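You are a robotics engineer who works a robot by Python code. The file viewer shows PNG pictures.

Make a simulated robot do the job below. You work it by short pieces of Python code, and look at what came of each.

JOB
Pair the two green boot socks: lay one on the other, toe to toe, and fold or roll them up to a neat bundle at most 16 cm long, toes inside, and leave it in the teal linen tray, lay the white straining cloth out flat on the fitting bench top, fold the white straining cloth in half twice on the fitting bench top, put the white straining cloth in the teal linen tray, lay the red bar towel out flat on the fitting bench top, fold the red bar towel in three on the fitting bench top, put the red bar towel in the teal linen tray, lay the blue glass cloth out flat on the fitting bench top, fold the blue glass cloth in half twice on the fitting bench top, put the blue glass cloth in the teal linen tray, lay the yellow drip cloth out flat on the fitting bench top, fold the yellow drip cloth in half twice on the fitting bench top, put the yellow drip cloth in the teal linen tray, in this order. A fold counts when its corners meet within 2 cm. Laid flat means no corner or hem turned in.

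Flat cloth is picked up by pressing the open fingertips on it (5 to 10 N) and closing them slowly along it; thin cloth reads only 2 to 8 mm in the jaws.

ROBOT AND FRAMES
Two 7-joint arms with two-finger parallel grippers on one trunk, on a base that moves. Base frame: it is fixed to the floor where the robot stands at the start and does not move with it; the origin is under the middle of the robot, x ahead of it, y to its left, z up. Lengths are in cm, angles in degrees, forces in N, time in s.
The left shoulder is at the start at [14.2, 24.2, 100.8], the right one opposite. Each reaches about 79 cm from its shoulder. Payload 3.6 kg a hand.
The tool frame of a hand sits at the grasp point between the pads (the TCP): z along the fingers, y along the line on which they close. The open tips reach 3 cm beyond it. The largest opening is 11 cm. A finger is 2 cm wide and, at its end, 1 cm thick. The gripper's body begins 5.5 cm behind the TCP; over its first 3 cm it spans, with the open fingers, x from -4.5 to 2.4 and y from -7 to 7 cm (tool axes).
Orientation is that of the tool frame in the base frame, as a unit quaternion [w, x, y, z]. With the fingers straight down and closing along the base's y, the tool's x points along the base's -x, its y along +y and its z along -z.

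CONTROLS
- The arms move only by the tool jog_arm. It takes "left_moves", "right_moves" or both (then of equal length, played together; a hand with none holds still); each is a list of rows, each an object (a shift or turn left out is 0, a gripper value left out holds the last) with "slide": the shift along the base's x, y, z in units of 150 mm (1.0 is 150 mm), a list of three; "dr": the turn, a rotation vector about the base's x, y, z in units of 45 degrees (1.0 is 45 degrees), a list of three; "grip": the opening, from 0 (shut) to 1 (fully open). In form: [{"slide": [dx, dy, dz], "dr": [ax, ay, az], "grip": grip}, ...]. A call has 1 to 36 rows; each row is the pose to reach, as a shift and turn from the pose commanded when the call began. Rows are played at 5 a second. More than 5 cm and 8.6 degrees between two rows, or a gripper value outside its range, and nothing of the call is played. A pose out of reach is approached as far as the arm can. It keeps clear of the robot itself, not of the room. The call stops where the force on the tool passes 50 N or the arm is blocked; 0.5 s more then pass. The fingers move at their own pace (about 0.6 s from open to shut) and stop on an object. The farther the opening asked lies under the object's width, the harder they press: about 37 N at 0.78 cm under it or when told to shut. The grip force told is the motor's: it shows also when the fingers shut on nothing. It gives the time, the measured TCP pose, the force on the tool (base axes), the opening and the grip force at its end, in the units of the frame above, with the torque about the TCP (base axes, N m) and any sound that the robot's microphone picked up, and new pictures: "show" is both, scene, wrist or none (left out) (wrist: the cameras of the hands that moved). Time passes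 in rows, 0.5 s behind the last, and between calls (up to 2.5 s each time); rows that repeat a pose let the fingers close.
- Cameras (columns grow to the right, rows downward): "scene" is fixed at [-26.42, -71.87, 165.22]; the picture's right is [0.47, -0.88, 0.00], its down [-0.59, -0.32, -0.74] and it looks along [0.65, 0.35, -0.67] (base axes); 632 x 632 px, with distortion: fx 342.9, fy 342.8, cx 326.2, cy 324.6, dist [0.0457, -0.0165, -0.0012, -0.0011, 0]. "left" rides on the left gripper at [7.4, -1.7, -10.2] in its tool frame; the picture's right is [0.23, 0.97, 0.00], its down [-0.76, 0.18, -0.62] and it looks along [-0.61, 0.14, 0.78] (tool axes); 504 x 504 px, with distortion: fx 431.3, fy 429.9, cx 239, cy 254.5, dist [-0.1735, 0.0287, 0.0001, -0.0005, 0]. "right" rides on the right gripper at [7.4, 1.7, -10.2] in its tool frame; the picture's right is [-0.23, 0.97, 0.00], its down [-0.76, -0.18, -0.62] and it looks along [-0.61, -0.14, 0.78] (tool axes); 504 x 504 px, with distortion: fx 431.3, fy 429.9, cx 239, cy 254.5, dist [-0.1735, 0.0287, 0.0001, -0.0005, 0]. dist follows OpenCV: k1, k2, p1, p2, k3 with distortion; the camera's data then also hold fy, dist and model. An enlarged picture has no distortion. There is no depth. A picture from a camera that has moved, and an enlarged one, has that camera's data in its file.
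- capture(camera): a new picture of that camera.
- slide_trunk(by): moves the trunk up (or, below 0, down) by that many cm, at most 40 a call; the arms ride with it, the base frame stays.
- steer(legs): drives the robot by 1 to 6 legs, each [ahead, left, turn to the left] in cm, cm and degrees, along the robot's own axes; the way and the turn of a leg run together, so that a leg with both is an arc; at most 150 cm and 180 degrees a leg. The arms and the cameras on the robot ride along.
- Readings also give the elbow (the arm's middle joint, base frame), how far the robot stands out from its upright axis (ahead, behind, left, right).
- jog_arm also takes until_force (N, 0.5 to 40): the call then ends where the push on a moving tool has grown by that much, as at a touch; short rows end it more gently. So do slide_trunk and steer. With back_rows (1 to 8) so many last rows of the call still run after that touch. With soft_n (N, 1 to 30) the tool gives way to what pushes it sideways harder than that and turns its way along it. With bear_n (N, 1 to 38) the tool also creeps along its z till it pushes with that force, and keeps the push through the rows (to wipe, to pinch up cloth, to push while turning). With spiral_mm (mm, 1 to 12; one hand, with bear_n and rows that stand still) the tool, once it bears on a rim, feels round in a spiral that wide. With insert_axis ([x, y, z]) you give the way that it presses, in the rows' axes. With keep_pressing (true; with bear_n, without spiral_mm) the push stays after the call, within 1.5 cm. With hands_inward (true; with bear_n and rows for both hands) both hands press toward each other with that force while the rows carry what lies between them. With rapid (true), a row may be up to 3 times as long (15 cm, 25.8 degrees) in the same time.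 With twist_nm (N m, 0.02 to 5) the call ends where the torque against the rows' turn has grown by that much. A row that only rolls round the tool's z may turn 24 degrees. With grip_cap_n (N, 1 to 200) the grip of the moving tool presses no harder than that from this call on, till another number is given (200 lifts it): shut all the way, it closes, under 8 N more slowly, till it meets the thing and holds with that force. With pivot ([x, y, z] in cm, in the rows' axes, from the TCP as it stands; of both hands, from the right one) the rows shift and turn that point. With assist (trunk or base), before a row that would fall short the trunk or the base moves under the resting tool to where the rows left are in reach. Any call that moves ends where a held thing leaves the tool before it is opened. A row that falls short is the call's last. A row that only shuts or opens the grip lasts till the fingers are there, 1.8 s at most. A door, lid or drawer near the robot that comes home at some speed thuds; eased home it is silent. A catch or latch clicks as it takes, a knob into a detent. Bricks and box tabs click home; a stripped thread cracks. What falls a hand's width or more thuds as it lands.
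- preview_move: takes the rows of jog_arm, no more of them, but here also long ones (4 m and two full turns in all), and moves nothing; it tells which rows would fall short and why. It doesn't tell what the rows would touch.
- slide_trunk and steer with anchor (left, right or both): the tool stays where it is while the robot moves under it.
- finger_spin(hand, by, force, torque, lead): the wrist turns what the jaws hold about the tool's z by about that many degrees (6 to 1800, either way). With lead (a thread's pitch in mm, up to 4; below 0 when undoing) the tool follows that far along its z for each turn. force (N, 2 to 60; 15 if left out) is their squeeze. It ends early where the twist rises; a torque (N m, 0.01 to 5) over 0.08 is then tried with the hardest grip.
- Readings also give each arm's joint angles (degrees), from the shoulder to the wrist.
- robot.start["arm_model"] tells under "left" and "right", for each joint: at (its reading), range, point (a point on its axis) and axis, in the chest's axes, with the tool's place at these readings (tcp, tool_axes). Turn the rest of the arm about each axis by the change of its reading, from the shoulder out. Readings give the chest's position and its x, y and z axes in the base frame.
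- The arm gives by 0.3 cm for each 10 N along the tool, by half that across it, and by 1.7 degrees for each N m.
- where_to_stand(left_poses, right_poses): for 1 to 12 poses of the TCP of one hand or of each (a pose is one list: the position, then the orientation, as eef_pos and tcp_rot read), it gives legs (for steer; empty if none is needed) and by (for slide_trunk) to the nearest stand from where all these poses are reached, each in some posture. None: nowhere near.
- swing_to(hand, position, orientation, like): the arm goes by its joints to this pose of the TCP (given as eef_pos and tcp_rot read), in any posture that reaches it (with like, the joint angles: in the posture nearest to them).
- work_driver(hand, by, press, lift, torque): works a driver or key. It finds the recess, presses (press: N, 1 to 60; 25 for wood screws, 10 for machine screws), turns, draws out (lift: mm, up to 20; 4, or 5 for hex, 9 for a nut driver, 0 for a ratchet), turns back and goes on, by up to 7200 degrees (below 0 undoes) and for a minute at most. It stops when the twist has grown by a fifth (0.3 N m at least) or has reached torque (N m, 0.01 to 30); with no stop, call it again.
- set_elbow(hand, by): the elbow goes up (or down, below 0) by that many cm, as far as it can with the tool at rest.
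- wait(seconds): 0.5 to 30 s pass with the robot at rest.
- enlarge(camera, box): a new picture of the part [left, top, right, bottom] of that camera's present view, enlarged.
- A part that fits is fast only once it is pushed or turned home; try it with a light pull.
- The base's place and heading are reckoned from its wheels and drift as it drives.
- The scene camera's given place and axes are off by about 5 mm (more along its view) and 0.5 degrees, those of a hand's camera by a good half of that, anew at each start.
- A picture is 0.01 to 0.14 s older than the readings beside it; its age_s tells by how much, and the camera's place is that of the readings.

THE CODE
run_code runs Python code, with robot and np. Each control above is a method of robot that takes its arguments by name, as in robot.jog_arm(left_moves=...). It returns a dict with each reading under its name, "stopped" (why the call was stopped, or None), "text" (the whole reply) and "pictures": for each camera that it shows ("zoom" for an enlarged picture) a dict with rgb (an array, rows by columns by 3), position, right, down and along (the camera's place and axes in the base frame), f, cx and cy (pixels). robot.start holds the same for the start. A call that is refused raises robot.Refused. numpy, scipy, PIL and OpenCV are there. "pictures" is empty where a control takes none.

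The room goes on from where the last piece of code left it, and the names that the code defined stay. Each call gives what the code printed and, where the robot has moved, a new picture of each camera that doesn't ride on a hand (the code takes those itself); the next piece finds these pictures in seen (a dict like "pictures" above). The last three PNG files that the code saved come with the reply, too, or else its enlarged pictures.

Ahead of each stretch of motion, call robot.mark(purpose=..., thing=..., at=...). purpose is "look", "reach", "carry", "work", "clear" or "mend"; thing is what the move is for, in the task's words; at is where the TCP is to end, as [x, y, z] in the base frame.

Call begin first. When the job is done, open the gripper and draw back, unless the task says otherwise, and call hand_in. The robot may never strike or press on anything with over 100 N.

Request:
begin()

```text
The code runs in /workdir/runs/start0.
time: 0.0
left_eef_pos: [27.35, 7.62, 42.94]
left_tcp_rot: [0.001, 0.001, 1.0, -0.001]
left_contact_force: [-0.9, 0.2, -0.9]
left_torque: [0.0, 0.01, 0.02]
left_gripper_width: 10.99
left_grasp_force: 0.0
left_joint angles: [0.2, -1.3, -33.3, 92.8, 15.3, -93.9, 62.3]
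left_elbow: [5.9, 21.97, 70.62]
right_eef_pos: [32.64, -11.97, 27.46]
right_tcp_rot: [0.006, 0.003, 1.0, -0.002]
right_contact_force: [0.3, -0.5, -0.5]
right_torque: [-0.01, 0.02, 0.02]
right_gripper_width: 10.99
right_grasp_force: 0.0
right_joint angles: [28.5, -3.8, -34.1, 25.5, 15.2, -39.9, 40.8]
right_elbow: [21.22, -20.57, 70.34]
trunk travel left (down, up): [-12.8, 63.5]
robot x, y, heading: [0.43, 0.28, 0.1]
stands out: [38.3, 28.3, 33.0, 28.6]
chest position: [10.72, 2.75, 101.99]
chest axes: [[0.9452, -0.009, -0.3263], [0.0, 0.9996, -0.0274], [0.3265, 0.0259, 0.9449]]
at 0 s; pictures: scene
```

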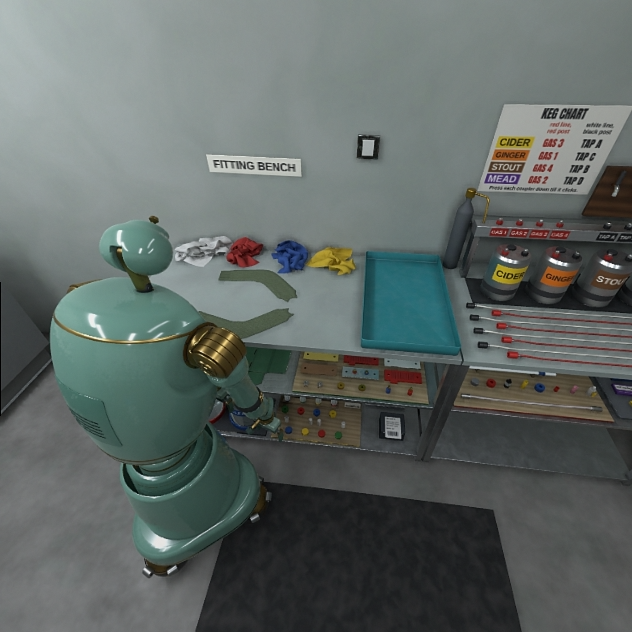

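```python
import numpy as np, json
print(robot.start.keys())
for k,v in robot.start.items():
    if k not in('pictures','text'): print(k,v)
p=robot.start['pictures']['scene']
print({k:v for k,v in p.items() if k!='rgb'})
r=robot.enlarge(camera='scene',box=[150,190,480,380])
print(r['text'])
r=robot.enlarge(camera='scene',box=[160,215,360,345])
r=robot.capture(camera='left')
from PIL import Image
Image.fromarray(r['pictures']['left']['rgb']).save('l.png')
print(r['text'])
```

```text
dict_keys(['stopped', 'text', 'time', 'left_eef_pos', 'left_tcp_rot', 'left_contact_force', 'left_torque', 'left_gripper_width', 'left_grasp_force', 'left_joint angles', 'left_elbow', 'right_eef_pos', 'right_tcp_rot', 'right_contact_force', 'right_torque', 'right_gripper_width', 'right_grasp_force', 'right_joint angles', 'right_elbow', 'trunk travel left (down, up)', 'robot x, y, heading', 'stands out', 'chest position', 'chest axes', 'pictures', 'arm_model'])
stopped None
time 0.0
left_eef_pos [27.35, 7.62, 42.94]
left_tcp_rot [0.001, 0.001, 1.0, -0.001]
left_contact_force [-0.9, 0.2, -0.9]
left_torque [0.0, 0.01, 0.02]
left_gripper_width 10.99
left_grasp_force 0.0
left_joint angles [0.2, -1.3, -33.3, 92.8, 15.3, -93.9, 62.3]
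left_elbow [5.9, 21.97, 70.62]
right_eef_pos [32.64, -11.97, 27.46]
right_tcp_rot [0.006, 0.003, 1.0, -0.002]
right_contact_force [0.3, -0.5, -0.5]
right_torque [-0.01, 0.02, 0.02]
right_gripper_width 10.99
right_grasp_force 0.0
right_joint angles [28.5, -3.8, -34.1, 25.5, 15.2, -39.9, 40.8]
right_elbow [21.22, -20.57, 70.34]
trunk travel left (down, up) [-12.8, 63.5]
robot x, y, heading [0.43, 0.28, 0.1]
stands out [38.3, 28.3, 33.0, 28.6]
chest position [10.72, 2.75, 101.99]
chest axes [[0.9452, -0.009, -0.3263], [0.0, 0.9996, -0.0274], [0.3265, 0.0259, 0.9449]]
arm_model {'left': {'at': [0.2, -1.28, -33.35, 92.81, 15.28, -93.87, 62.29], 'range': [[-66.0, 170.0], [-23.0, 147.0], [-147.0, 147.0], [2.0, 144.0], [-164.0, 164.0], [-164.0, 164.0], [-172.0, 172.0]], 'point': [[3.48, 14.6, 0.46], [3.42, 21.4, 0.64], [3.31, 21.44, -8.72], [5.5, 19.93, -30.59], [13.33, 14.87, -33.16], [29.78, 4.27, -32.43], [31.51, 4.57, -37.65]], 'axis': [[0.009, -0.9996, -0.0259], [0.9999, 0.0093, -0.0118], [0.0118, -0.0035, 0.9999], [-0.5419, -0.8404, 0.0035], [-0.8399, 0.5414, -0.0372], [-0.8795, -0.4259, 0.2122], [-0.3141, -0.0535, 0.9479]], 'slides': [False, False, False, False, False, False, False], 'tcp': [35.75, 5.29, -50.44], 'tool_axes': [[-0.9493, 0.0037, -0.3143], [-0.0132, 0.9986, 0.0519], [0.3141, 0.0535, -0.9479]]}, 'right': {'at': [28.49, -3.84, -34.07, 25.54, 15.21, -39.86, 40.82], 'range': [[-66.0, 170.0], [-23.0, 147.0], [-147.0, 147.0], [2.0, 144.0], [-164.0, 164.0], [-164.0, 164.0], [-172.0, 172.0]], 'point': [[3.79, -20.12, -0.44], [3.85, -26.92, -0.61], [8.18, -26.04, -8.87], [20.33, -22.37, -26.88], [25.71, -20.73, -34.74], [39.87, -14.39, -46.68], [41.65, -14.12, -51.88]], 'axis': [[0.009, -0.9996, -0.0259], [-0.8862, 0.0041, -0.4634], [0.4617, 0.094, -0.8821], [0.5295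, -0.827, 0.189], [0.7234, 0.3238, -0.6098], [0.7035, -0.6335, -0.322], [0.3226, 0.0492, -0.9452]], 'slides': [False, False, False, False, False, False, False], 'tcp': [46.01, -13.45, -64.64], 'tool_axes': [[-0.9465, 0.0065, -0.3227], [-0.0098, 0.9988, 0.0487], [0.3226, 0.0492, -0.9452]]}}
{'position': array([-26.42, -71.87, 165.22]), 'right': array([ 0.4745, -0.8802,  0.    ]), 'down': array([-0.5913, -0.3188, -0.7408]), 'along': array([ 0.6521,  0.3515, -0.6717]), 'f': 342.9, 'cx': 326.2, 'cy': 324.6, 'fy': 342.8, 'dist': array([ 0.0457, -0.0165, -0.0012, -0.0011,  0.    ]), 'model': 'radial', 'age_s': 0.089}
1.94 times; it has an f, cx and cy of its own
taken
at 0 s; pictures: l.png
```

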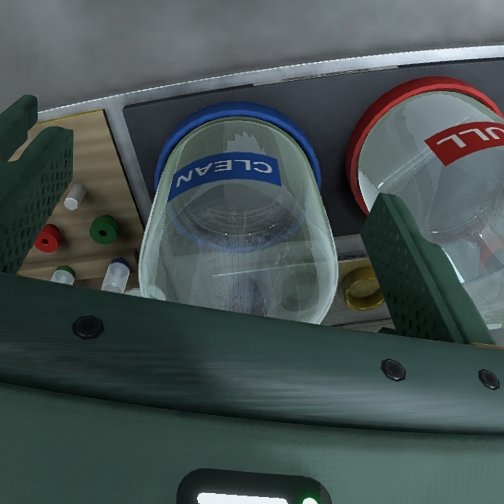

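```python
def save(p,n,scale=1):
    im=Image.fromarray(p['rgb'])
    if scale!=1: im=im.resize((int(im.width*scale),int(im.height*scale)),Image.LANCZOS)
    im.save(n)
z1=robot.enlarge(camera='scene',box=[150,180,480,510])['pictures']['zoom']
z2=robot.enlarge(camera='scene',box=[165,195,365,395])['pictures']['zoom']
print({k:v for k,v in z2.items() if k!='rgb'}, z2['rgb'].shape)
rr=robot.capture(camera='right')['pictures']['right']
save(z1,'a.png',1.5);save(z2,'b.png',1.5);save(rr,'c.png')
```

```text
{'position': array([-26.42, -71.87, 165.22]), 'right': array([ 0.4745, -0.8802,  0.    ]), 'down': array([-0.5913, -0.3188, -0.7408]), 'along': array([ 0.6521,  0.3515, -0.6717]), 'f': 1089.4, 'cx': 507.6, 'cy': 408.5, 'age_s': 0.089} (632, 632, 3)
at 0 s; pictures: a.png, b.png, c.png
```

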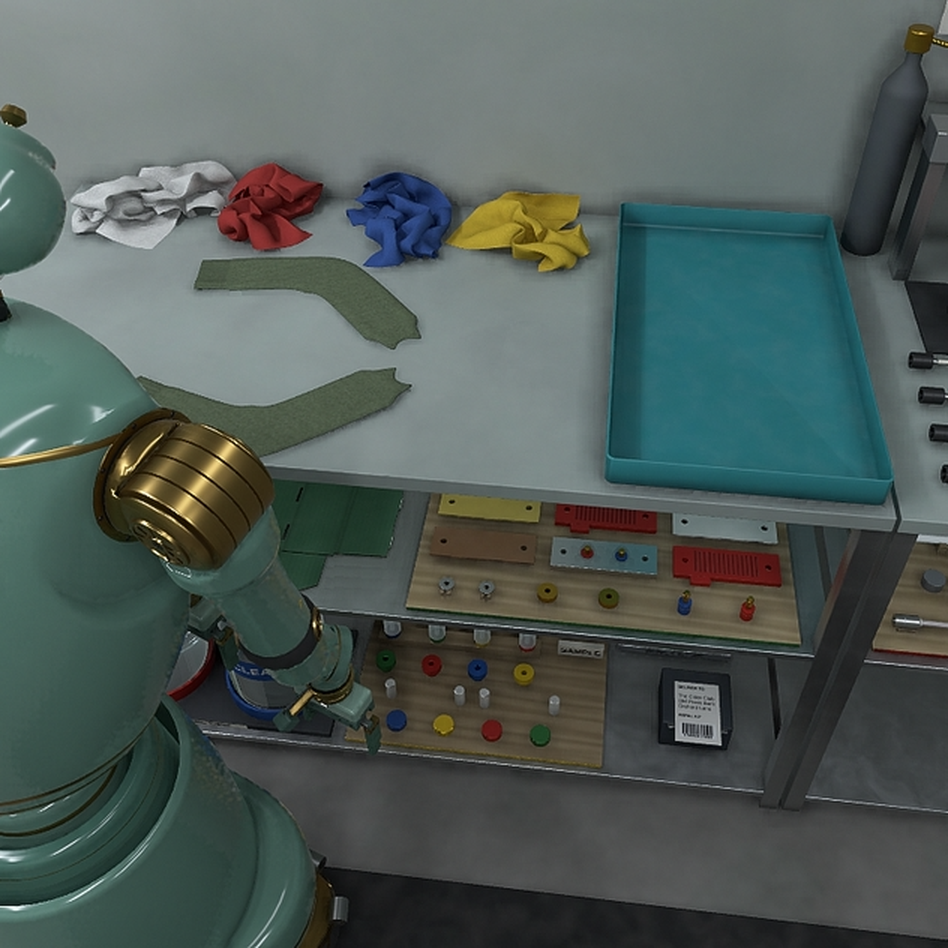

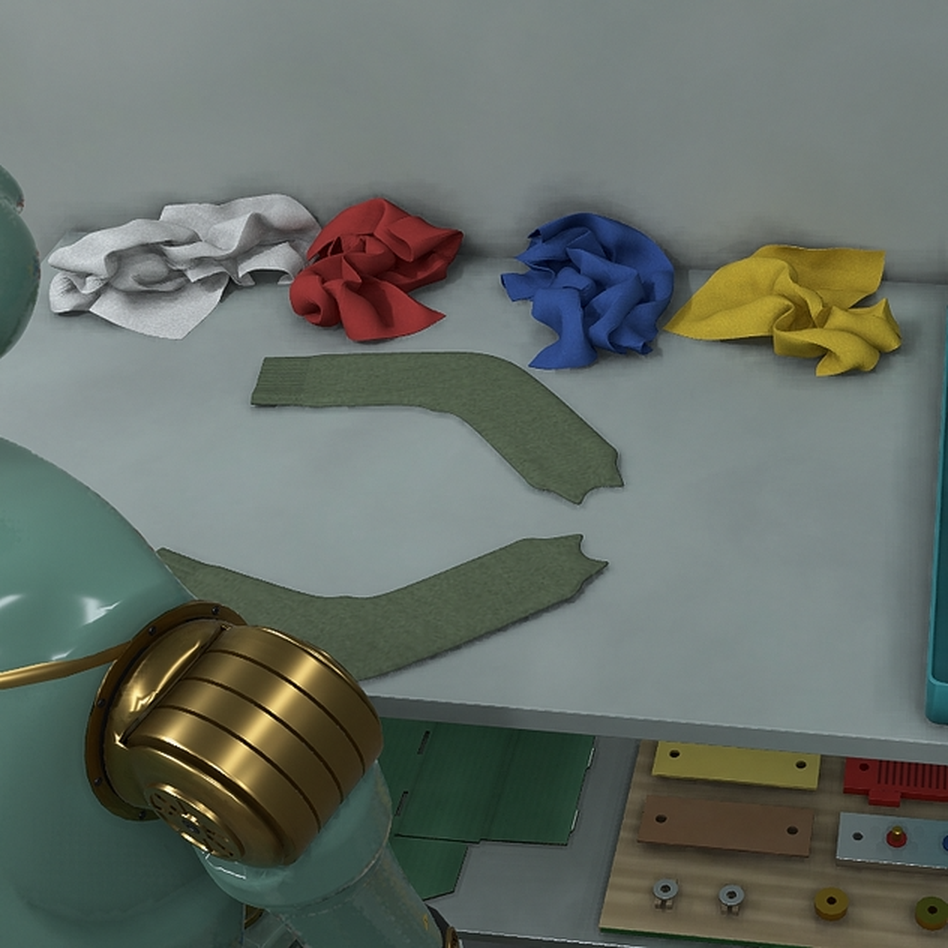

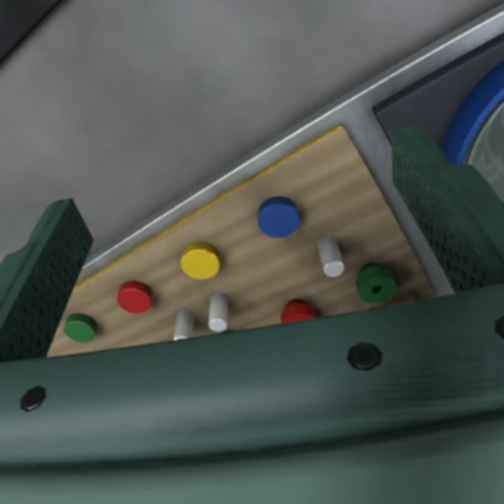

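```python
import cv2
def Kof(p): return np.array([[p['f'],0,p['cx']],[0,p.get('fy',p['f']),p['cy']],[0,0,1.]])
def Rof(p): return np.array([p['right'],p['down'],p['along']],float)
def Dof(p):
    d=p.get('dist',None)
    return np.zeros(5) if d is None else np.array(d,float)
def rays(p,uv):
    uv=np.array(uv,float).reshape(-1,1,2)
    n=cv2.undistortPointsIter(uv,Kof(p),Dof(p),None,None,(cv2.TERM_CRITERIA_COUNT|cv2.TERM_CRITERIA_EPS,50,1e-9)).reshape(-1,2)
    d=np.c_[n,np.ones(len(n))]@Rof(p)
    return d/np.linalg.norm(d,axis=1)[:,None]
def onz(p,uv,z):
    d=rays(p,uv);o=np.array(p['position'],float)
    return o+d*((z-o[2])/d[:,2])[:,None]
def proj(p,P):
    P=np.array(P,float).reshape(-1,3)
    c=(P-np.array(p['position']))@Rof(p).T
    uv,_=cv2.projectPoints(c,np.zeros(3),np.zeros(3),Kof(p),Dof(p))
    return uv.reshape(-1,2)
np.set_printoptions(precision=2,suppress=True,linewidth=150)
f=lambda *a:np.array(a,float).reshape(-1,2)/1.5
print('foot',onz(z1,f(770,808,792,810),0))
for z in (65,70,72,75,80,85):
    print(z,onz(z1,f(893,516, 270,467, 610,481,891,500,622,222,835,230,330,205),z)[:,:2].round(1).tolist())
z3=robot.enlarge(camera='scene',box=[380,310,540,470])['pictures']['zoom']
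save(z3,'a.png',1.5)
```

```text
foot [[ 67.02 -73.4    0.  ]
 [ 68.47 -76.84   0.  ]]
65 [[78.0, -75.1], [45.5, 4.8], [65.8, -38.8], [80.8, -74.2], [129.9, -13.0], [146.4, -49.6], [108.6, 39.8]]
70 [[72.7, -75.0], [41.9, 0.9], [61.2, -40.5], [75.5, -74.1], [122.1, -15.9], [137.8, -50.7], [101.9, 34.2]]
72 [[70.7, -74.9], [40.5, -0.6], [59.4, -41.1], [73.3, -74.1], [119.0, -17.1], [134.3, -51.1], [99.2, 32.0]]
75 [[67.5, -74.8], [38.3, -2.9], [56.6, -42.1], [70.1, -74.0], [114.3, -18.9], [129.1, -51.8], [95.1, 28.7]]
80 [[62.3, -74.6], [34.7, -6.7], [52.0, -43.8], [64.8, -73.9], [106.5, -21.8], [120.5, -52.9], [88.4, 23.1]]
85 [[57.1, -74.5], [31.1, -10.5], [47.4, -45.4], [59.4, -73.8], [98.7, -24.7], [111.9, -54.0], [81.7, 17.5]]
at 0 s; pictures: a.png
```

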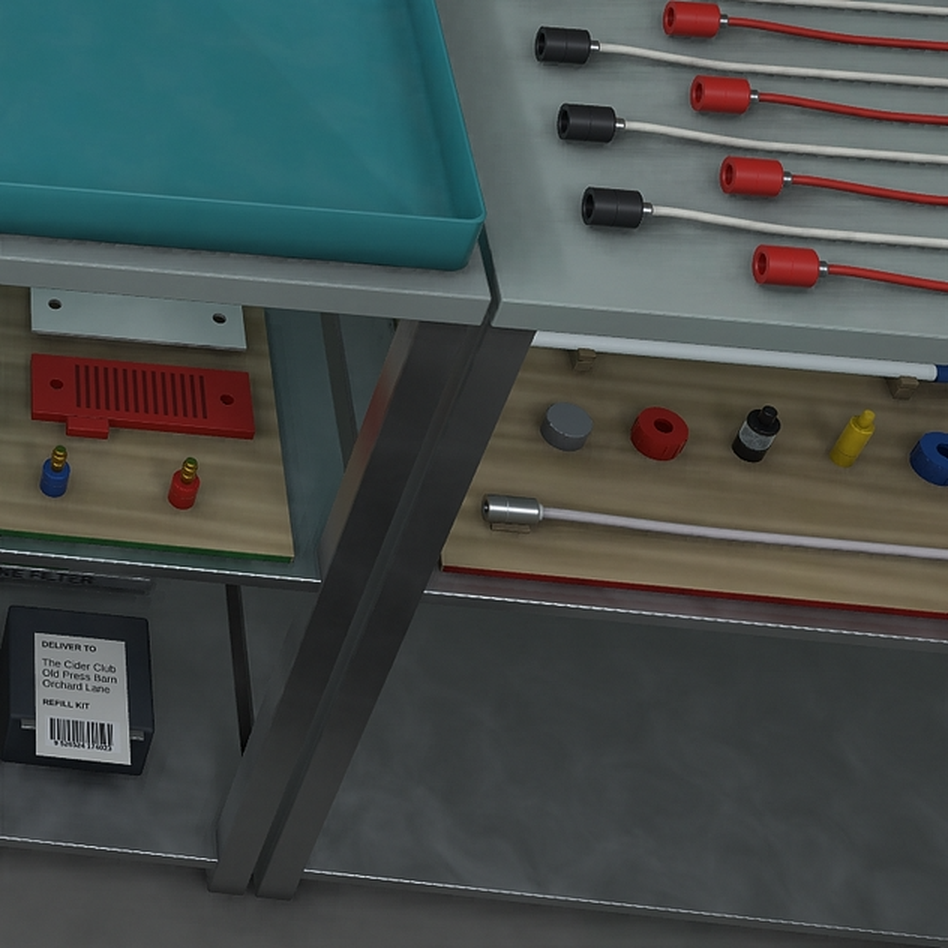

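```python
from PIL import ImageDraw
ZT=75.5
TH=np.radians(22.0)
def setframe(th):
    global U,V,RB,TH
    TH=th;U=np.array([np.cos(th),np.sin(th),0]);V=np.array([-np.sin(th),np.cos(th),0]);RB=np.array([U,V,[0,0,1]]).T
setframe(TH)
def B2W(P): return np.array(P,float)@RB.T
def W2B(P): return np.array(P,float)@RB
def top(p,u0,u1,v0,v1,s=8,z=None,grid=10,name=None):
    z=ZT if z is None else z
    H=int((u1-u0)*s);W=int((v1-v0)*s)
    uu=u1-(np.arange(H)+.5)/s; vv=v1-(np.arange(W)+.5)/s
    UU,VV=np.meshgrid(uu,vv,indexing='ij')
    P=B2W(np.c_[UU.ravel(),VV.ravel(),np.full(UU.size,z)])
    c=(P-np.array(p['position']))@Rof(p).T
    x=c[:,0]/c[:,2];y=c[:,1]/c[:,2];r2=x*x+y*y;k1,k2,p1,p2,k3=Dof(p)
    g=1+k1*r2+k2*r2*r2+k3*r2**3
    xd=x*g+2*p1*x*y+p2*(r2+2*x*x);yd=y*g+p1*(r2+2*y*y)+2*p2*x*y
    mx=(xd*p['f']+p['cx']);my=(yd*p.get('fy',p['f'])+p['cy'])
    bad=(c[:,2]<=0)|(r2>2.2);mx[bad]=-10
    im=cv2.remap(p['rgb'],mx.reshape(H,W).astype('f4'),my.reshape(H,W).astype('f4'),cv2.INTER_CUBIC)
    raw=im.copy()
    if name:
        I=Image.fromarray(im);d=ImageDraw.Draw(I,'RGBA')
        if grid:
            for u in np.arange(np.ceil(u0/grid)*grid,u1,grid):
                d.line([(0,(u1-u)*s),(W,(u1-u)*s)],fill=(255,255,0,70));d.text((2,(u1-u)*s),'%g'%u,fill=(255,255,0,255))
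            for v in np.arange(np.ceil(v0/grid)*grid,v1,grid):
                d.line([((v1-v)*s,0),((v1-v)*s,H)],fill=(255,255,0,70));d.text(((v1-v)*s+2,2),'%g'%v,fill=(255,255,0,255))
        I.save(name)
    return raw
z1=robot.enlarge(camera='scene',box=[140,130,480,470])['pictures']['zoom']
top(z1,25,110,-105,50,s=8,name='a.png')
top(z2,25,110,-65,30,s=11,name='b.png');
```

```text
at 0 s; pictures: a.png, b.png
```

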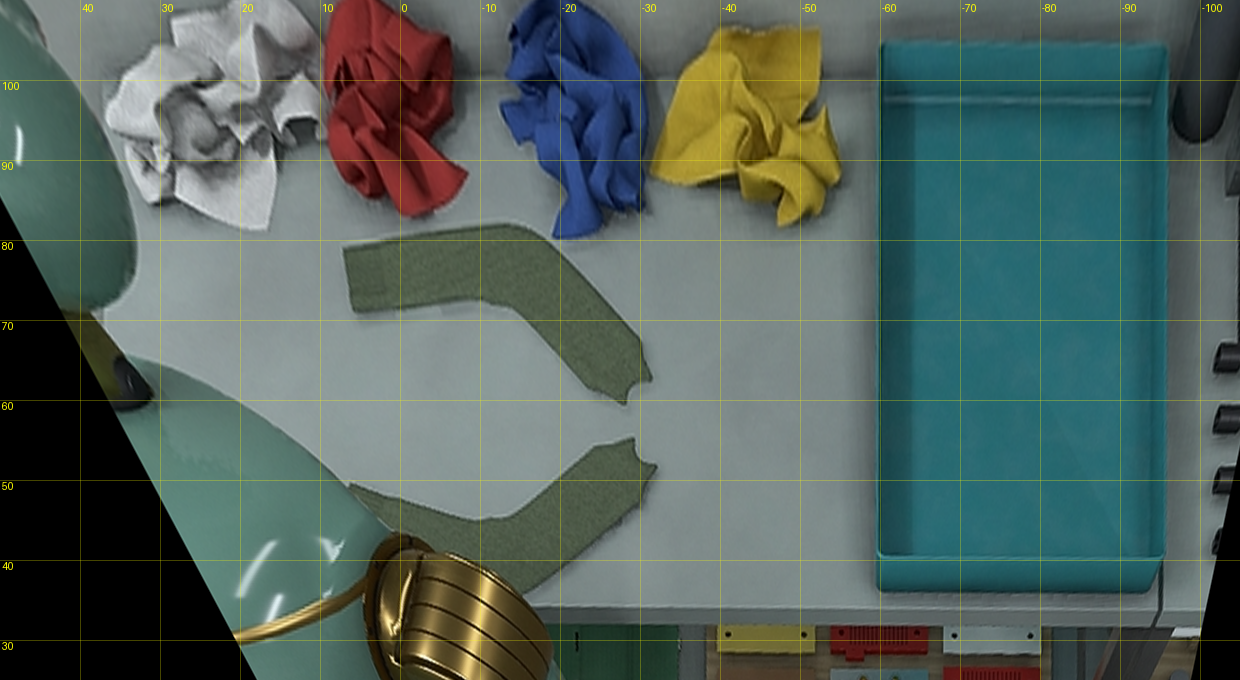

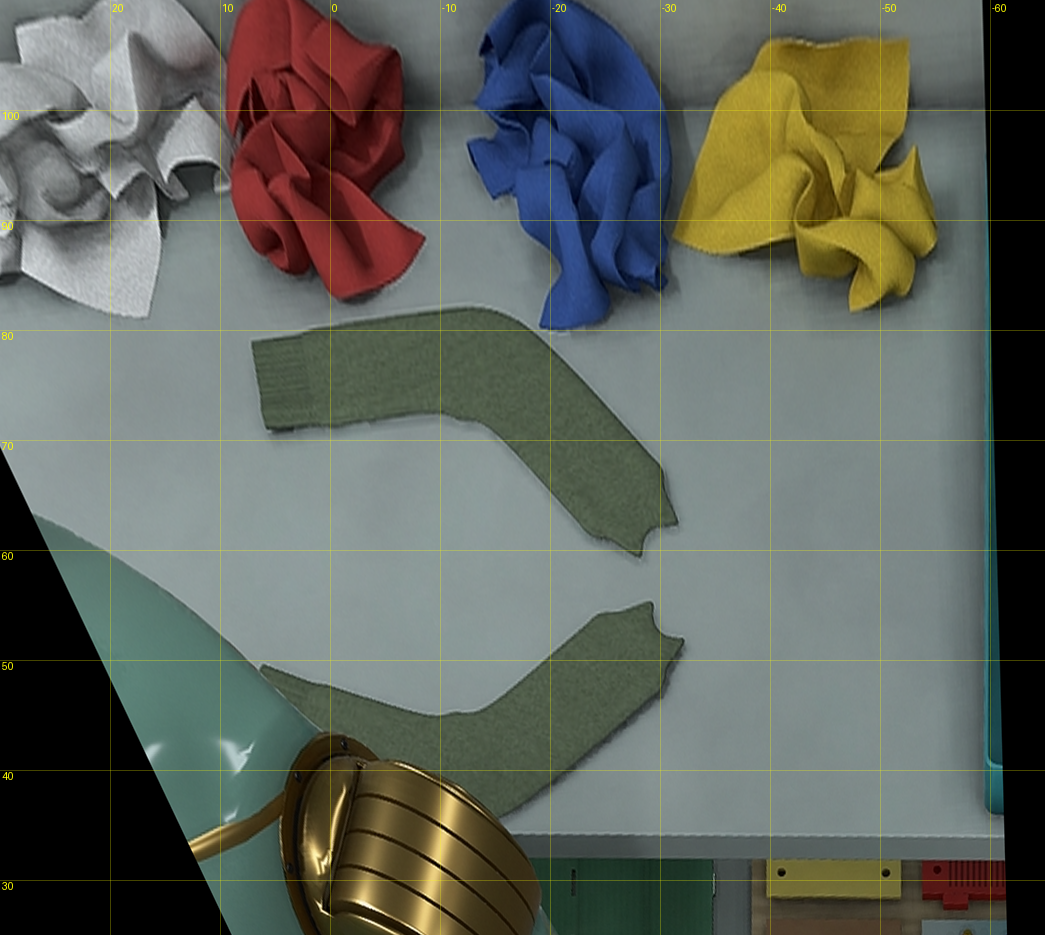

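```python
from scipy.spatial.transform import Rotation as Ro, Slerp
def q2R(q): return Ro.from_quat([q[1],q[2],q[3],q[0]])
def R2q(R): q=R.as_quat(); return [float(q[3]),float(q[0]),float(q[1]),float(q[2])]
R0=Ro.from_matrix(np.array([[-1,0,0],[0,1,0],[0,0,-1.]]).T)
def ori(yaw=0,pitch=0,roll=0):
    # bench frame; yaw about z; pitch>0: fingers point forward (tool -x side); roll>0: fingers point left
    return Ro.from_euler('z',np.degrees(TH)+yaw,degrees=True)*Ro.from_euler('y',-pitch,degrees=True)*Ro.from_euler('x',roll,degrees=True)*R0
def pose(u,v,z,R): return [float(a) for a in B2W([u,v,z])]+R2q(R)
z4=robot.enlarge(camera='scene',box=[90,380,320,610])['pictures']['zoom']
save(z4,'a.png',1.5)
for L,Rr in (([pose(78,6,78.5,ori())],[pose(62,-28,78.5,ori())]),([pose(84,18,78.5,ori(0,30))],None),([pose(42,10,78.5,ori()),pose(75,10,78.5,ori())],[pose(42,-30,78.5,ori()),pose(75,-30,78.5,ori())]),(None,[pose(85,-75,82,ori())])):
    kw={}
    if L:kw['left_poses']=L
    if Rr:kw['right_poses']=Rr
    print(robot.where_to_stand(**kw))
```

```text
{'stopped': None, 'text': 'legs: [[7.5, 7.5, 0.0]]\nby: 0.0', 'legs': [[7.5, 7.5, 0.0]], 'by': 0.0, 'pictures': {}}
{'stopped': None, 'text': 'legs: []\nby: -10.0', 'legs': [], 'by': -10.0, 'pictures': {}}
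{'stopped': None, 'text': 'legs: None\nby: None', 'legs': None, 'by': None, 'pictures': {}}
{'stopped': None, 'text': 'legs: [[30.0, -45.0, 0.0], [0.0, 0.0, 30.0]]\nby: 0.0', 'legs': [[30.0, -45.0, 0.0], [0.0, 0.0, 30.0]], 'by': 0.0, 'pictures': {}}
at 0 s; pictures: scene, a.png
```

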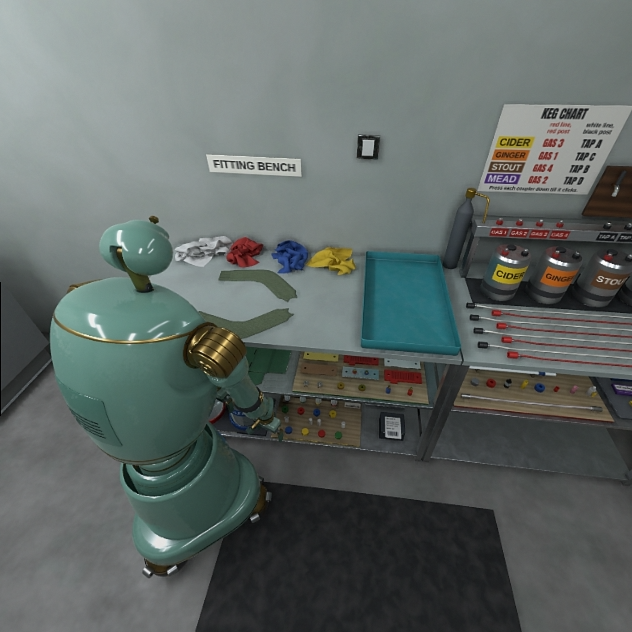

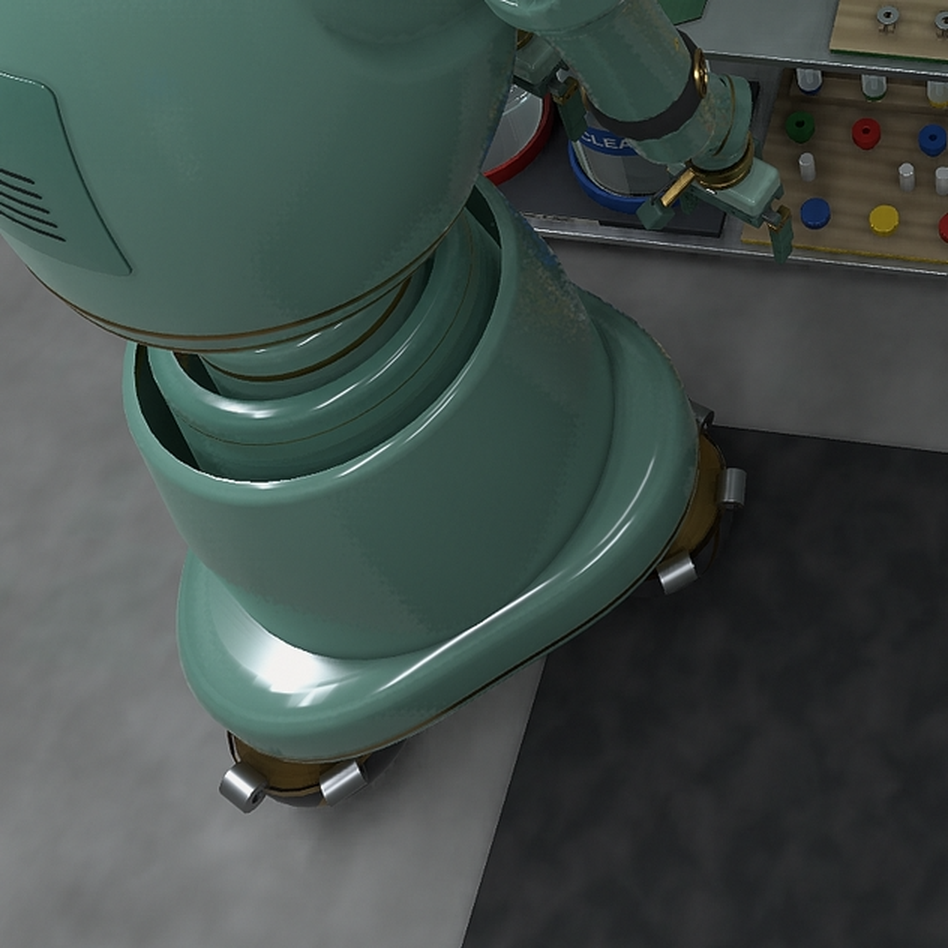

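```python
print(onz(z4,f(745,488,705,415,680,580,222,785),8))
S=dict(robot.start)
def upd(r):
    for k,v in r.items():
        if k not in('pictures',): S[k]=v
    return r
def cur(h): return np.array(S[h+'_eef_pos'],float),q2R(S[h+'_tcp_rot'])
def row(p0,Ra,p,R,g=None):
    d={'slide':[float(a) for a in (np.array(p)-p0)/15],'dr':[float(a) for a in (R*Ra.inv()).as_rotvec(degrees=True)/45]}
    if g is not None:d['grip']=float(np.clip(g,0,1))
    return d
Rd=R0
pl,Rl=cur('left');pr,Rr=cur('right')
L=[row(pl,Rl,p,Rd) for p in ([24,22,48],[26,28,65],[30,30,85],[34,28,100])]
Rw=[row(pr,Rr,p,Rd) for p in ([28,-24,42],[28,-30,65],[30,-30,85],[34,-28,100])]
print(robot.preview_move(left_moves=L,right_moves=Rw)['text'])
```

```text
[[ 16.36 -21.7    8.  ]
 [ 20.59 -13.46   8.  ]
 [  5.94 -21.09   8.  ]
 [-27.9    5.33   8.  ]]
left hand would fall short: row 2, 3, 4 (row 2: joint 4 at its end (1 is at the shoulder); short by 4.6 cm and 0.0 degrees; another posture of the arm reaches the last pose; with assist the robot looks for a place from which the rows are in reach)
right hand would fall short: row 2, 3, 4 (row 2: joint 4 at its end (1 is at the shoulder); short by 1.8 cm and 0.0 degrees; another posture of the arm reaches the last pose; with assist the robot looks for a place from which the rows are in reach)
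at 0 s; pictures: scene
```

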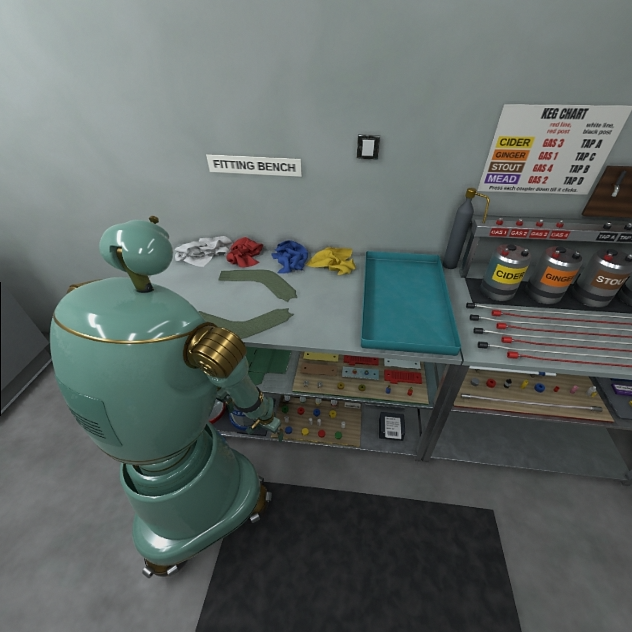

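```python
robot.mark(purpose='reach',thing='green boot socks',at=[float(a) for a in B2W([45,-25,105])])
r=upd(robot.steer(legs=[[-9.5,-7.8,22]]));print(r['text'])
r=upd(robot.slide_trunk(by=30));print(r['text'])
```

```text
time: 1.6
left_eef_pos: [14.9, 7.86, 43.04]
left_tcp_rot: [0.002, -0.185, 0.983, -0.001]
left_contact_force: [0.2, -0.6, -0.6]
left_torque: [-0.01, 0.01, 0.03]
left_gripper_width: 10.99
left_grasp_force: 0.1
left_joint angles: [0.1, -1.3, -33.4, 93.1, 15.2, -94.0, 62.3]
left_elbow: [-10.52, 13.43, 70.52]
right_eef_pos: [27.07, -8.27, 27.43]
right_tcp_rot: [0.007, -0.185, 0.983, -0.002]
right_contact_force: [0.2, 0.1, 0.4]
right_torque: [0.0, 0.01, -0.01]
right_gripper_width: 10.99
right_grasp_force: 0.1
right_joint angles: [28.2, -3.6, -34.2, 26.4, 15.2, -40.5, 41.2]
right_elbow: [19.1, -20.43, 70.32]
trunk travel left (down, up): [-12.8, 63.5]
robot x, y, heading: [-7.5, -9.27, 21.6]
stands out: [38.3, 33.0, 33.0, 28.0]
chest position: [1.02, -2.66, 101.85]
chest axes: [[0.882, 0.3393, -0.3269], [-0.3678, 0.9295, -0.0275], [0.2946, 0.1445, 0.9446]]
time: 5.8
left_eef_pos: [14.83, 7.8, 73.19]
left_tcp_rot: [0.005, -0.182, 0.983, -0.001]
left_contact_force: [0.8, 1.0, 0.3]
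left_torque: [-0.06, -0.04, 0.01]
left_gripper_width: 10.99
left_grasp_force: 0.1
left_joint angles: [2.6, -2.7, -34.6, 77.5, 25.1, -95.3, 63.5]
left_elbow: [-9.65, 12.57, 100.27]
right_eef_pos: [33.0, -6.51, 63.88]
right_tcp_rot: [0.113, -0.179, 0.977, 0.018]
right_contact_force: [-1.8, -8.6, -4.2]
right_torque: [0.68, -0.24, 0.15]
right_gripper_width: 10.99
right_grasp_force: 0.0
right_joint angles: [27.7, -6.5, -19.1, 17.3, 6.9, -35.3, 32.0]
right_elbow: [17.23, -20.66, 104.15]
trunk travel left (down, up): [-42.8, 33.5]
robot x, y, heading: [-7.49, -9.27, 21.5]
stands out: [42.0, 33.0, 33.9, 28.0]
chest position: [-9.13, -5.65, 131.83]
chest axes: [[0.9301, 0.3648, -0.042], [-0.3661, 0.9301, -0.0286], [0.0286, 0.042, 0.9987]]
the right hand was carried 6.2 cm aside
at 6 s; pictures: scene
```

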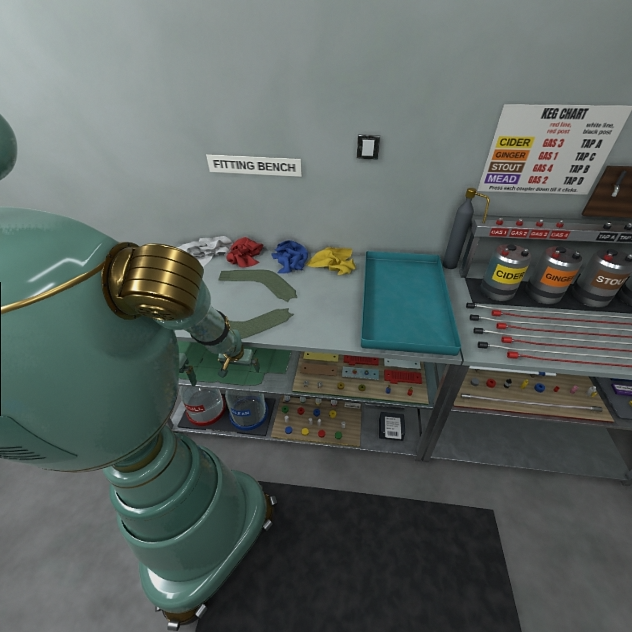

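```python
AM=robot.start['arm_model']
def fk(h,q,full=False):
    m=AM[h];T=np.eye(4);pts=[];axs=[]
    for i in range(7):
        a=np.array(m['axis'][i]);a=a/np.linalg.norm(a);p=np.array(m['point'][i])
        pts.append(T[:3,:3]@p+T[:3,3]);axs.append(T[:3,:3]@a)
        R=cv2.Rodrigues(a*np.radians(q[i]-m['at'][i]))[0]
        Ti=np.eye(4);Ti[:3,:3]=R;Ti[:3,3]=p-R@p;T=T@Ti
    P=T[:3,:3]@np.array(m['tcp'])+T[:3,3];R=T[:3,:3]@np.array(m['tool_axes']).T
    return (P,R,np.array(pts),np.array(axs)) if full else (P,R)
def chest(): return np.array(S['chest position']),np.array(S['chest axes']).T
for h in('left','right'):
    c,C=chest();P,R=fk(h,S[h+'_joint angles']);print(c+C@P,S[h+'_eef_pos'],W2B(S[h+'_eef_pos']))
z=robot.enlarge(camera='scene',box=[160,280,300,420])['pictures']['zoom'];save(z,'a.png')
r=robot.capture(camera='right');save(r['pictures']['right'],'b.png');print(r['text'],r.keys())
pl,Rl=cur('left');pr,Rr=cur('right')
L=[row(pl,Rl,B2W(p),R) for p,R in (([20,8,85],ori()),([28,12,98],ori()),([32,12,105],ori()))]
Rw=[row(pr,Rr,B2W(p),R) for p,R in (([24,-22,75],ori()),([25,-25,92],ori()),([32,-25,105],ori()))]
print(robot.preview_move(left_moves=L,right_moves=Rw)['text'])
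```

```text
[15.92  7.22 73.04] [14.83, 7.8, 73.19] [16.67  1.68 73.19]
[33.93 -6.85 63.04] [33.0, -6.51, 63.88] [ 28.16 -18.4   63.88]
taken dict_keys(['stopped', 'text', 'taken', 'pictures'])
every row is in reach
at 6 s; pictures: scene, a.png, b.png
```

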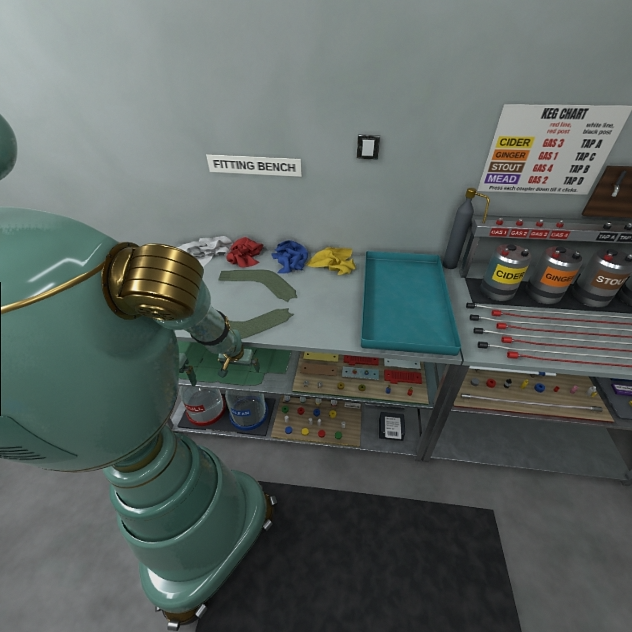

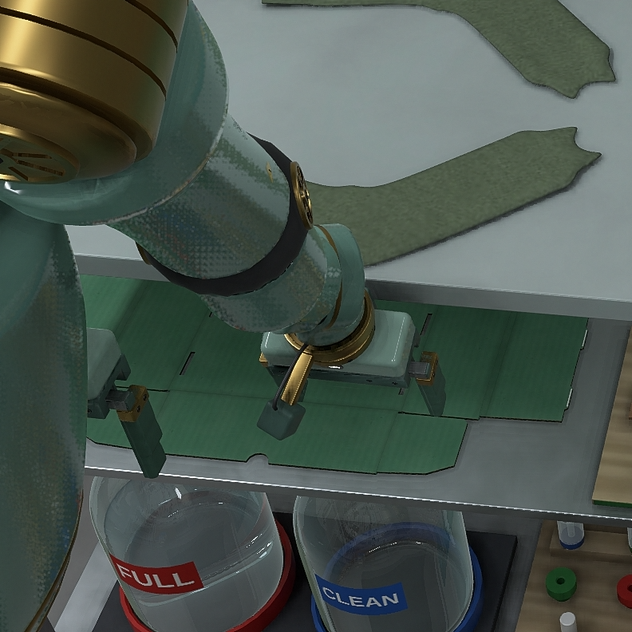

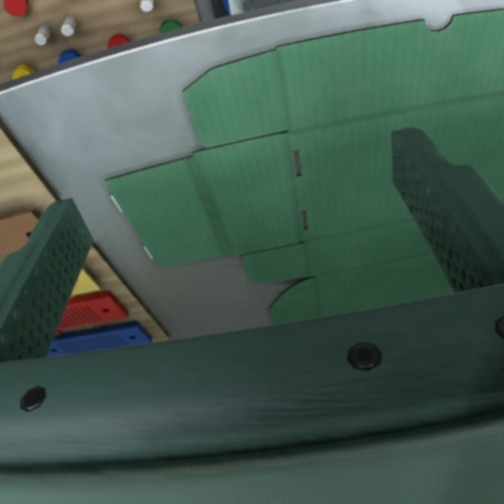

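```python
from scipy.interpolate import PchipInterpolator
G={'left':1.0,'right':1.0}
def plan(left=None,right=None,v=20.,w=36.,ease=True,minrows=1,start=None):
    # waypoints (pos in bench frame, R or None, grip or None); both hands share knots
    H={h:W for h,W in(('left',left),('right',right)) if W}
    n=max(len(W) for W in H.values());K={}
    for h,W in H.items():
        p0,Ra=cur(h) if not(start and h in start) else start[h]
        W=list(W)+[W[-1]]*(n-len(W));P=[p0];Rs=[Ra];g=[G[h]]
        for x in W:
            P.append(B2W(x[0]));Rs.append(x[1] if len(x)>1 and x[1] is not None else Rs[-1]);g.append(x[2] if len(x)>2 and x[2] is not None else g[-1])
        K[h]=(np.array(P),Rs,np.array(g,float))
    dt=np.full(n,1e-2)
    for P,Rs,g in K.values():
        for i in range(n): dt[i]=max(dt[i],np.linalg.norm(P[i+1]-P[i])/v,np.degrees((Rs[i+1]*Rs[i].inv()).magnitude())/w)
    T=np.r_[0,np.cumsum(dt)];N=max(minrows,int(np.ceil(T[-1]*5))+(1 if ease else 0))
    while True:
        s=np.arange(N+1)/N
        if ease and N>3:
            vv=np.minimum(1,np.minimum(np.arange(N)+1,N-np.arange(N))/2.5);s=np.r_[0,np.cumsum(vv)]/vv.sum()
        t=np.clip(s*T[-1],0,T[-1]);out={};ok=True
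        for h,(P,Rs,g) in K.items():
            pp=PchipInterpolator(T,P)(t) if n>1 else P[0]+(P[1]-P[0])*s[:,None]
            rr=Slerp(T,Ro.concatenate(Rs))(t);gg=np.interp(t,T,g)
            if np.linalg.norm(np.diff(pp,axis=0),axis=1).max()>4.9 or np.degrees((rr[1:]*rr[:-1].inv()).magnitude()).max()>8.5: ok=False
            out[h]=[(pp[i],rr[i],gg[i]) for i in range(N+1)]
        if ok: return out
        N+=1
def rows_of(tr): return [row(tr[0][0],tr[0][1],p,R,g) for p,R,g in tr[1:]]
def brief(r):
    s=''
    for h in('left','right'):
        s+='%s B=%s F=%s w=%.2f gf=%.0f q=%s\n'%(h[0],W2B(r[h+'_eef_pos']).round(2),W2B(r[h+'_contact_force']).round(1),r[h+'_gripper_width'],r[h+'_grasp_force'],np.round(r[h+'_joint angles']).astype(int).tolist())
    keys=[k for k in r if k not in('text','pictures','stopped')]
    extra=[l for l in r['text'].split('\n') if not any(l.startswith(k+':') for k in robot.start)]
    print(s+'t=%s stopped=%s chest=%s %s'%(r['time'],r['stopped'],W2B(r['chest position']).round(1),extra))
def prev(left=None,right=None,**k):
    out=plan(left,right,**k)
    kw={}
    for h,tr in out.items():
        R=rows_of(tr);st=int(np.ceil(len(R)/36));kw[h+'_moves']=R[::-1][::st][::-1]
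    t=robot.preview_move(**kw)['text'];print(len(R),'rows:',t);return t
def go(left=None,right=None,v=20.,w=36.,ease=True,minrows=1,quiet=False,**kw):
    out=plan(left,right,v,w,ease,minrows);N=len(next(iter(out.values())))-1;i=0
    nch=int(np.ceil(N/36));sz=int(np.ceil(N/nch))
    while i<N:
        j=min(N,i+sz)
        r=upd(robot.jog_arm(**{h+'_moves':rows_of(tr[i:j+1]) for h,tr in out.items()},**kw))
        for h,tr in out.items(): G[h]=float(tr[j][2])
        i=j
        if r['stopped']:break
    if not quiet or r['stopped']:brief(r)
    return r
def mark(p,thing,at): robot.mark(purpose=p,thing=thing,at=[float(a) for a in B2W(at)])
def cam(c): return robot.capture(camera=c)['pictures'][c]
def zoom(c,box): return robot.enlarge(camera=c,box=[int(b) for b in box])['pictures']['zoom']
mark('reach','green boot socks',[24,-24,103])
L=[([19,6,86],ori()),([24,10,102],ori())];Rw=[([23,-22,80],ori()),([24,-25,102],ori())]
prev(L,Rw)
r=go(L,Rw)
```

```text
11 rows: every row is in reach
l B=[16.68  1.79 73.79] F=[-0.1  0.  -0.5] w=10.99 gf=0 q=[24, 14, -72, 80, 51, -90, 90]
r B=[ 30.11 -15.08  65.58] F=[-2.  -0.3 -0.8] w=10.99 gf=0 q=[31, -3, -53, 23, 34, -37, 42]
t=8.3 stopped=stopped in row 2 (right hand): the force on the tool passed its limit at 82 N (the readings are from after the stop); the commanded pose is now the measured one chest=[-10.6  -1.9 131.7] ["left joints allow a turn about the tool's z of: [290.0, -110.0]", "right joints allow a turn about the tool's z of: [160.0, -250.0]", 'stops so far: 1, the hardest at 82 N', 'stopped in row 2 (right hand): the force on the tool passed its limit at 82 N (the readings are from after the stop); the commanded pose is now the measured one']
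at 8 s; hardest force stop 82 N; pictures: scene
```

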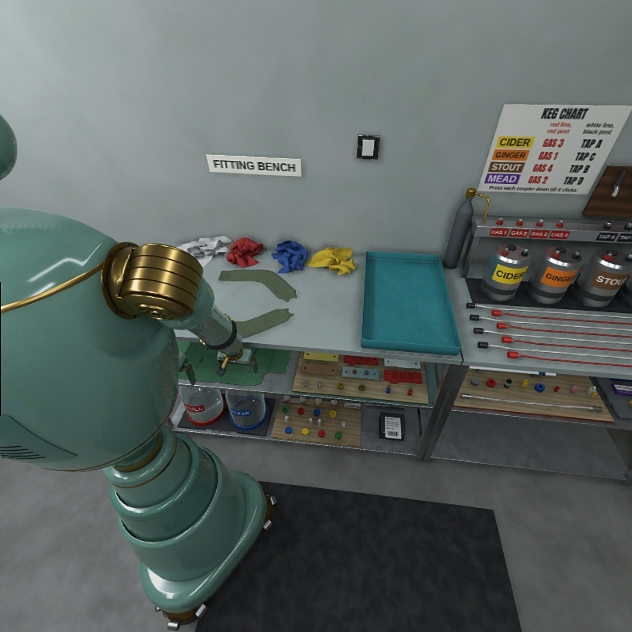

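```python
print(r['text'])
for h in('left','right'):
    p,R=cur(h);print(h,(RB.T@R.as_matrix()).round(2).T.tolist(),W2B(S[h+'_elbow']))
z=zoom('scene',[160,280,300,420]);save(z,'a.png',1.4)
save(cam('right'),'b.png')
print(rows_of(plan(L,Rw)['right'])[:3])
```

```text
time: 8.3
left_eef_pos: [14.79, 7.91, 73.79]
left_tcp_rot: [0.005, -0.183, 0.983, 0.0]
left_contact_force: [-0.1, 0.0, -0.5]
left_torque: [0.01, 0.0, 0.0]
left_gripper_width: 10.99
left_grasp_force: 0.1
left_joint angles: [23.5, 13.7, -72.1, 79.7, 50.9, -90.5, 90.5]
left_elbow: [-3.86, 23.38, 102.71]
right_eef_pos: [33.57, -2.7, 65.58]
right_tcp_rot: [0.12, -0.183, 0.974, 0.054]
right_contact_force: [-1.7, -1.0, -0.8]
right_torque: [0.07, -0.07, 0.0]
right_gripper_width: 10.99
right_grasp_force: 0.1
right_joint angles: [31.0, -2.6, -52.8, 22.7, 33.7, -36.7, 42.5]
right_elbow: [18.46, -20.78, 104.43]
left joints allow a turn about the tool's z of: [290.0, -110.0]
right joints allow a turn about the tool's z of: [160.0, -250.0]
trunk travel left (down, up): [-42.8, 33.6]
robot x, y, heading: [-7.48, -9.24, 21.5]
stands out: [43.7, 33.0, 38.8, 28.0]
chest position: [-9.12, -5.75, 131.73]
chest axes: [[0.9298, 0.3658, -0.0418], [-0.367, 0.9298, -0.0271], [0.029, 0.0406, 0.9988]]
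stops so far: 1, the hardest at 82 N
stopped in row 2 (right hand): the force on the tool passed its limit at 82 N (the readings are from after the stop); the commanded pose is now the measured one
left [[-1.0, 0.02, -0.01], [0.02, 1.0, -0.0], [0.01, -0.0, -1.0]] [  5.18  23.12 102.71]
right [[-0.97, 0.02, -0.25], [0.0, 1.0, 0.06], [0.25, 0.06, -0.97]] [  9.33 -26.18 104.43]
[{'slide': [-0.041035748350210115, -0.07840934064124001, 0.08540442560215429], 'dr': [-0.018727480385162944, 0.02652062159696321, 0.0015321946447490983], 'grip': 1.0}, {'slide': [-0.1173684853699406, -0.22958629916491827, 0.26103275745761984], 'dr': [-0.0561824411554888, 0.07956186479088954, 0.004596583934247402], 'grip': 1.0}, {'slide': [-0.19634666169595125, -0.39796195245148885, 0.4895403821465635], 'dr': [-0.1030011421183961, 0.1458634187832975, 0.008427070546120168], 'grip': 1.0}]
at 8 s; pictures: a.png, b.png
```

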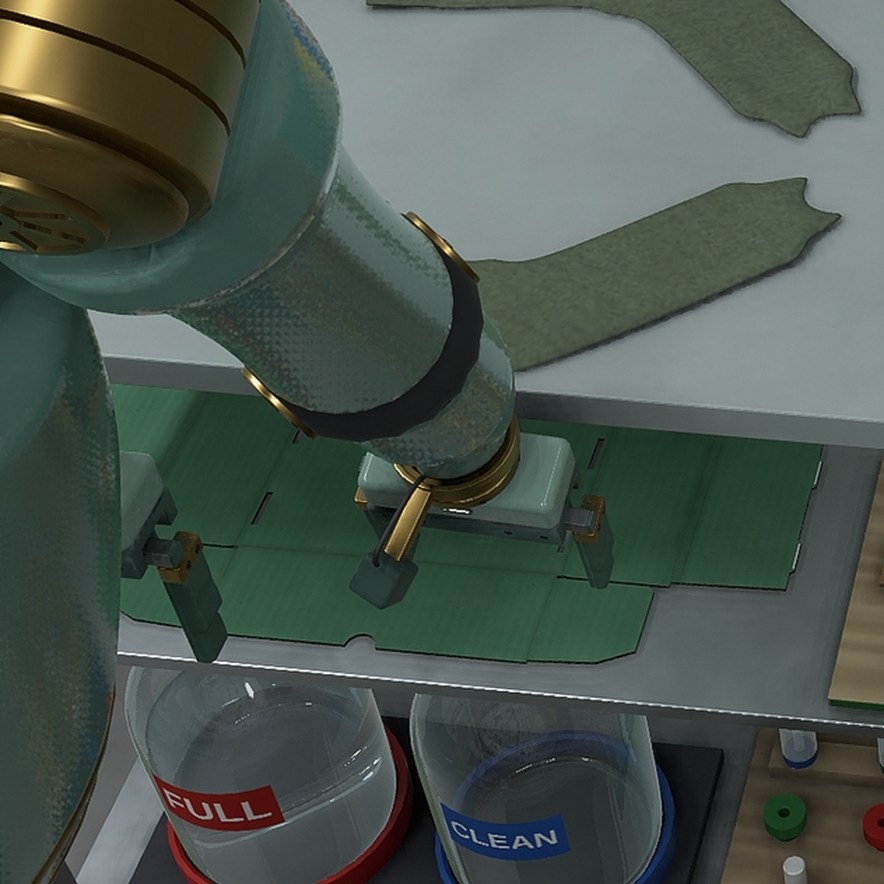

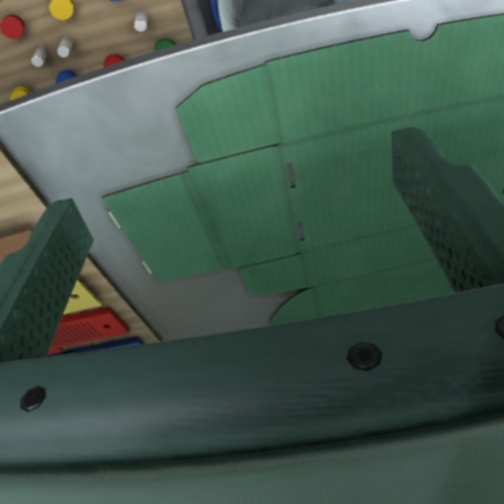

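```python
mark('mend','right hand clear of the fitting bench edge',[23,-18,67])
r=go(right=[([23,-18,67],ori(0,6))],v=10,until_force=12)
if not r['stopped']:
    mark('reach','green boot socks',[24,-25,102])
    L=[([19,6,86],ori()),([24,10,102],ori())];Rw=[([22,-22,82],ori()),([24,-25,102],ori())]
    if 'every row' in prev(L,Rw): r=go(L,Rw,v=15)
```

```text
l B=[16.56  1.8  73.85] F=[-0.  -0.3  0. ] w=10.99 gf=0 q=[24, 14, -72, 80, 51, -90, 90]
r B=[ 23.32 -18.12  66.98] F=[0.5 0.4 0. ] w=10.99 gf=0 q=[19, 10, -49, 54, 37, -64, 54]
t=12.6 stopped=None chest=[-10.6  -1.9 131.7] ["right joints allow a turn about the tool's z of: [120.0, -270.0]", 'stops so far: 1, the hardest at 82 N']
10 rows: every row is in reach
l B=[ 24.41   9.84 101.53] F=[-0.9 -0.1 -0.4] w=10.99 gf=0 q=[53, 32, -65, 117, 111, -135, 124]
r B=[ 24.07 -24.66 101.79] F=[ 0.4  0.  -0.6] w=10.99 gf=0 q=[36, 42, -43, 121, 109, -138, 108]
t=16.5 stopped=None chest=[-10.6  -1.9 131.7] ["left joints allow a turn about the tool's z of: [300.0, -50.0]", "right joints allow a turn about the tool's z of: [60.0, -300.0]", 'stops so far: 1, the hardest at 82 N']
at 17 s; pictures: scene
```

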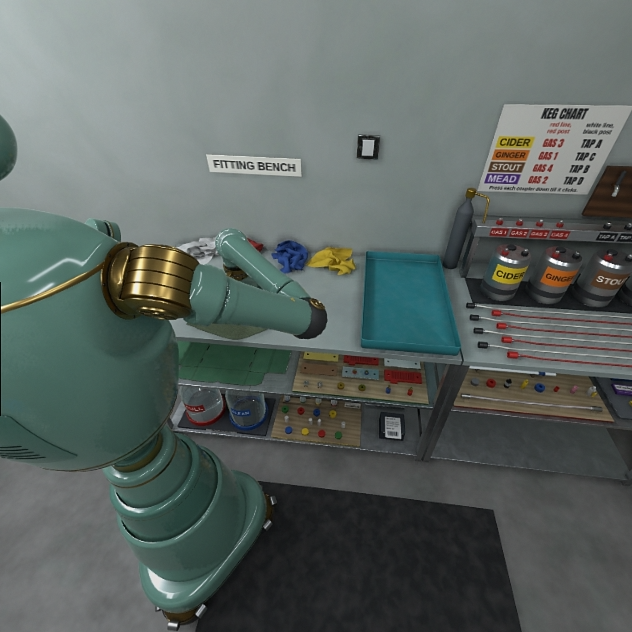

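```python
pl_=cam('left');pr_=cam('right')
def up(p): return np.rot90(p['rgb'],2)
Image.fromarray(np.hstack([up(pl_),up(pr_)])).save('a.png')
a=top(pl_,28,85,-45,45,s=10,name='b.png');a=top(pr_,28,85,-45,45,s=10,name='c.png')
print(W2B(pl_['position']),W2B(pr_['position']))
```

```text
[ 16.91   8.18 111.65] [ 16.55 -23.2  111.88]
at 17 s; pictures: a.png, b.png, c.png
```

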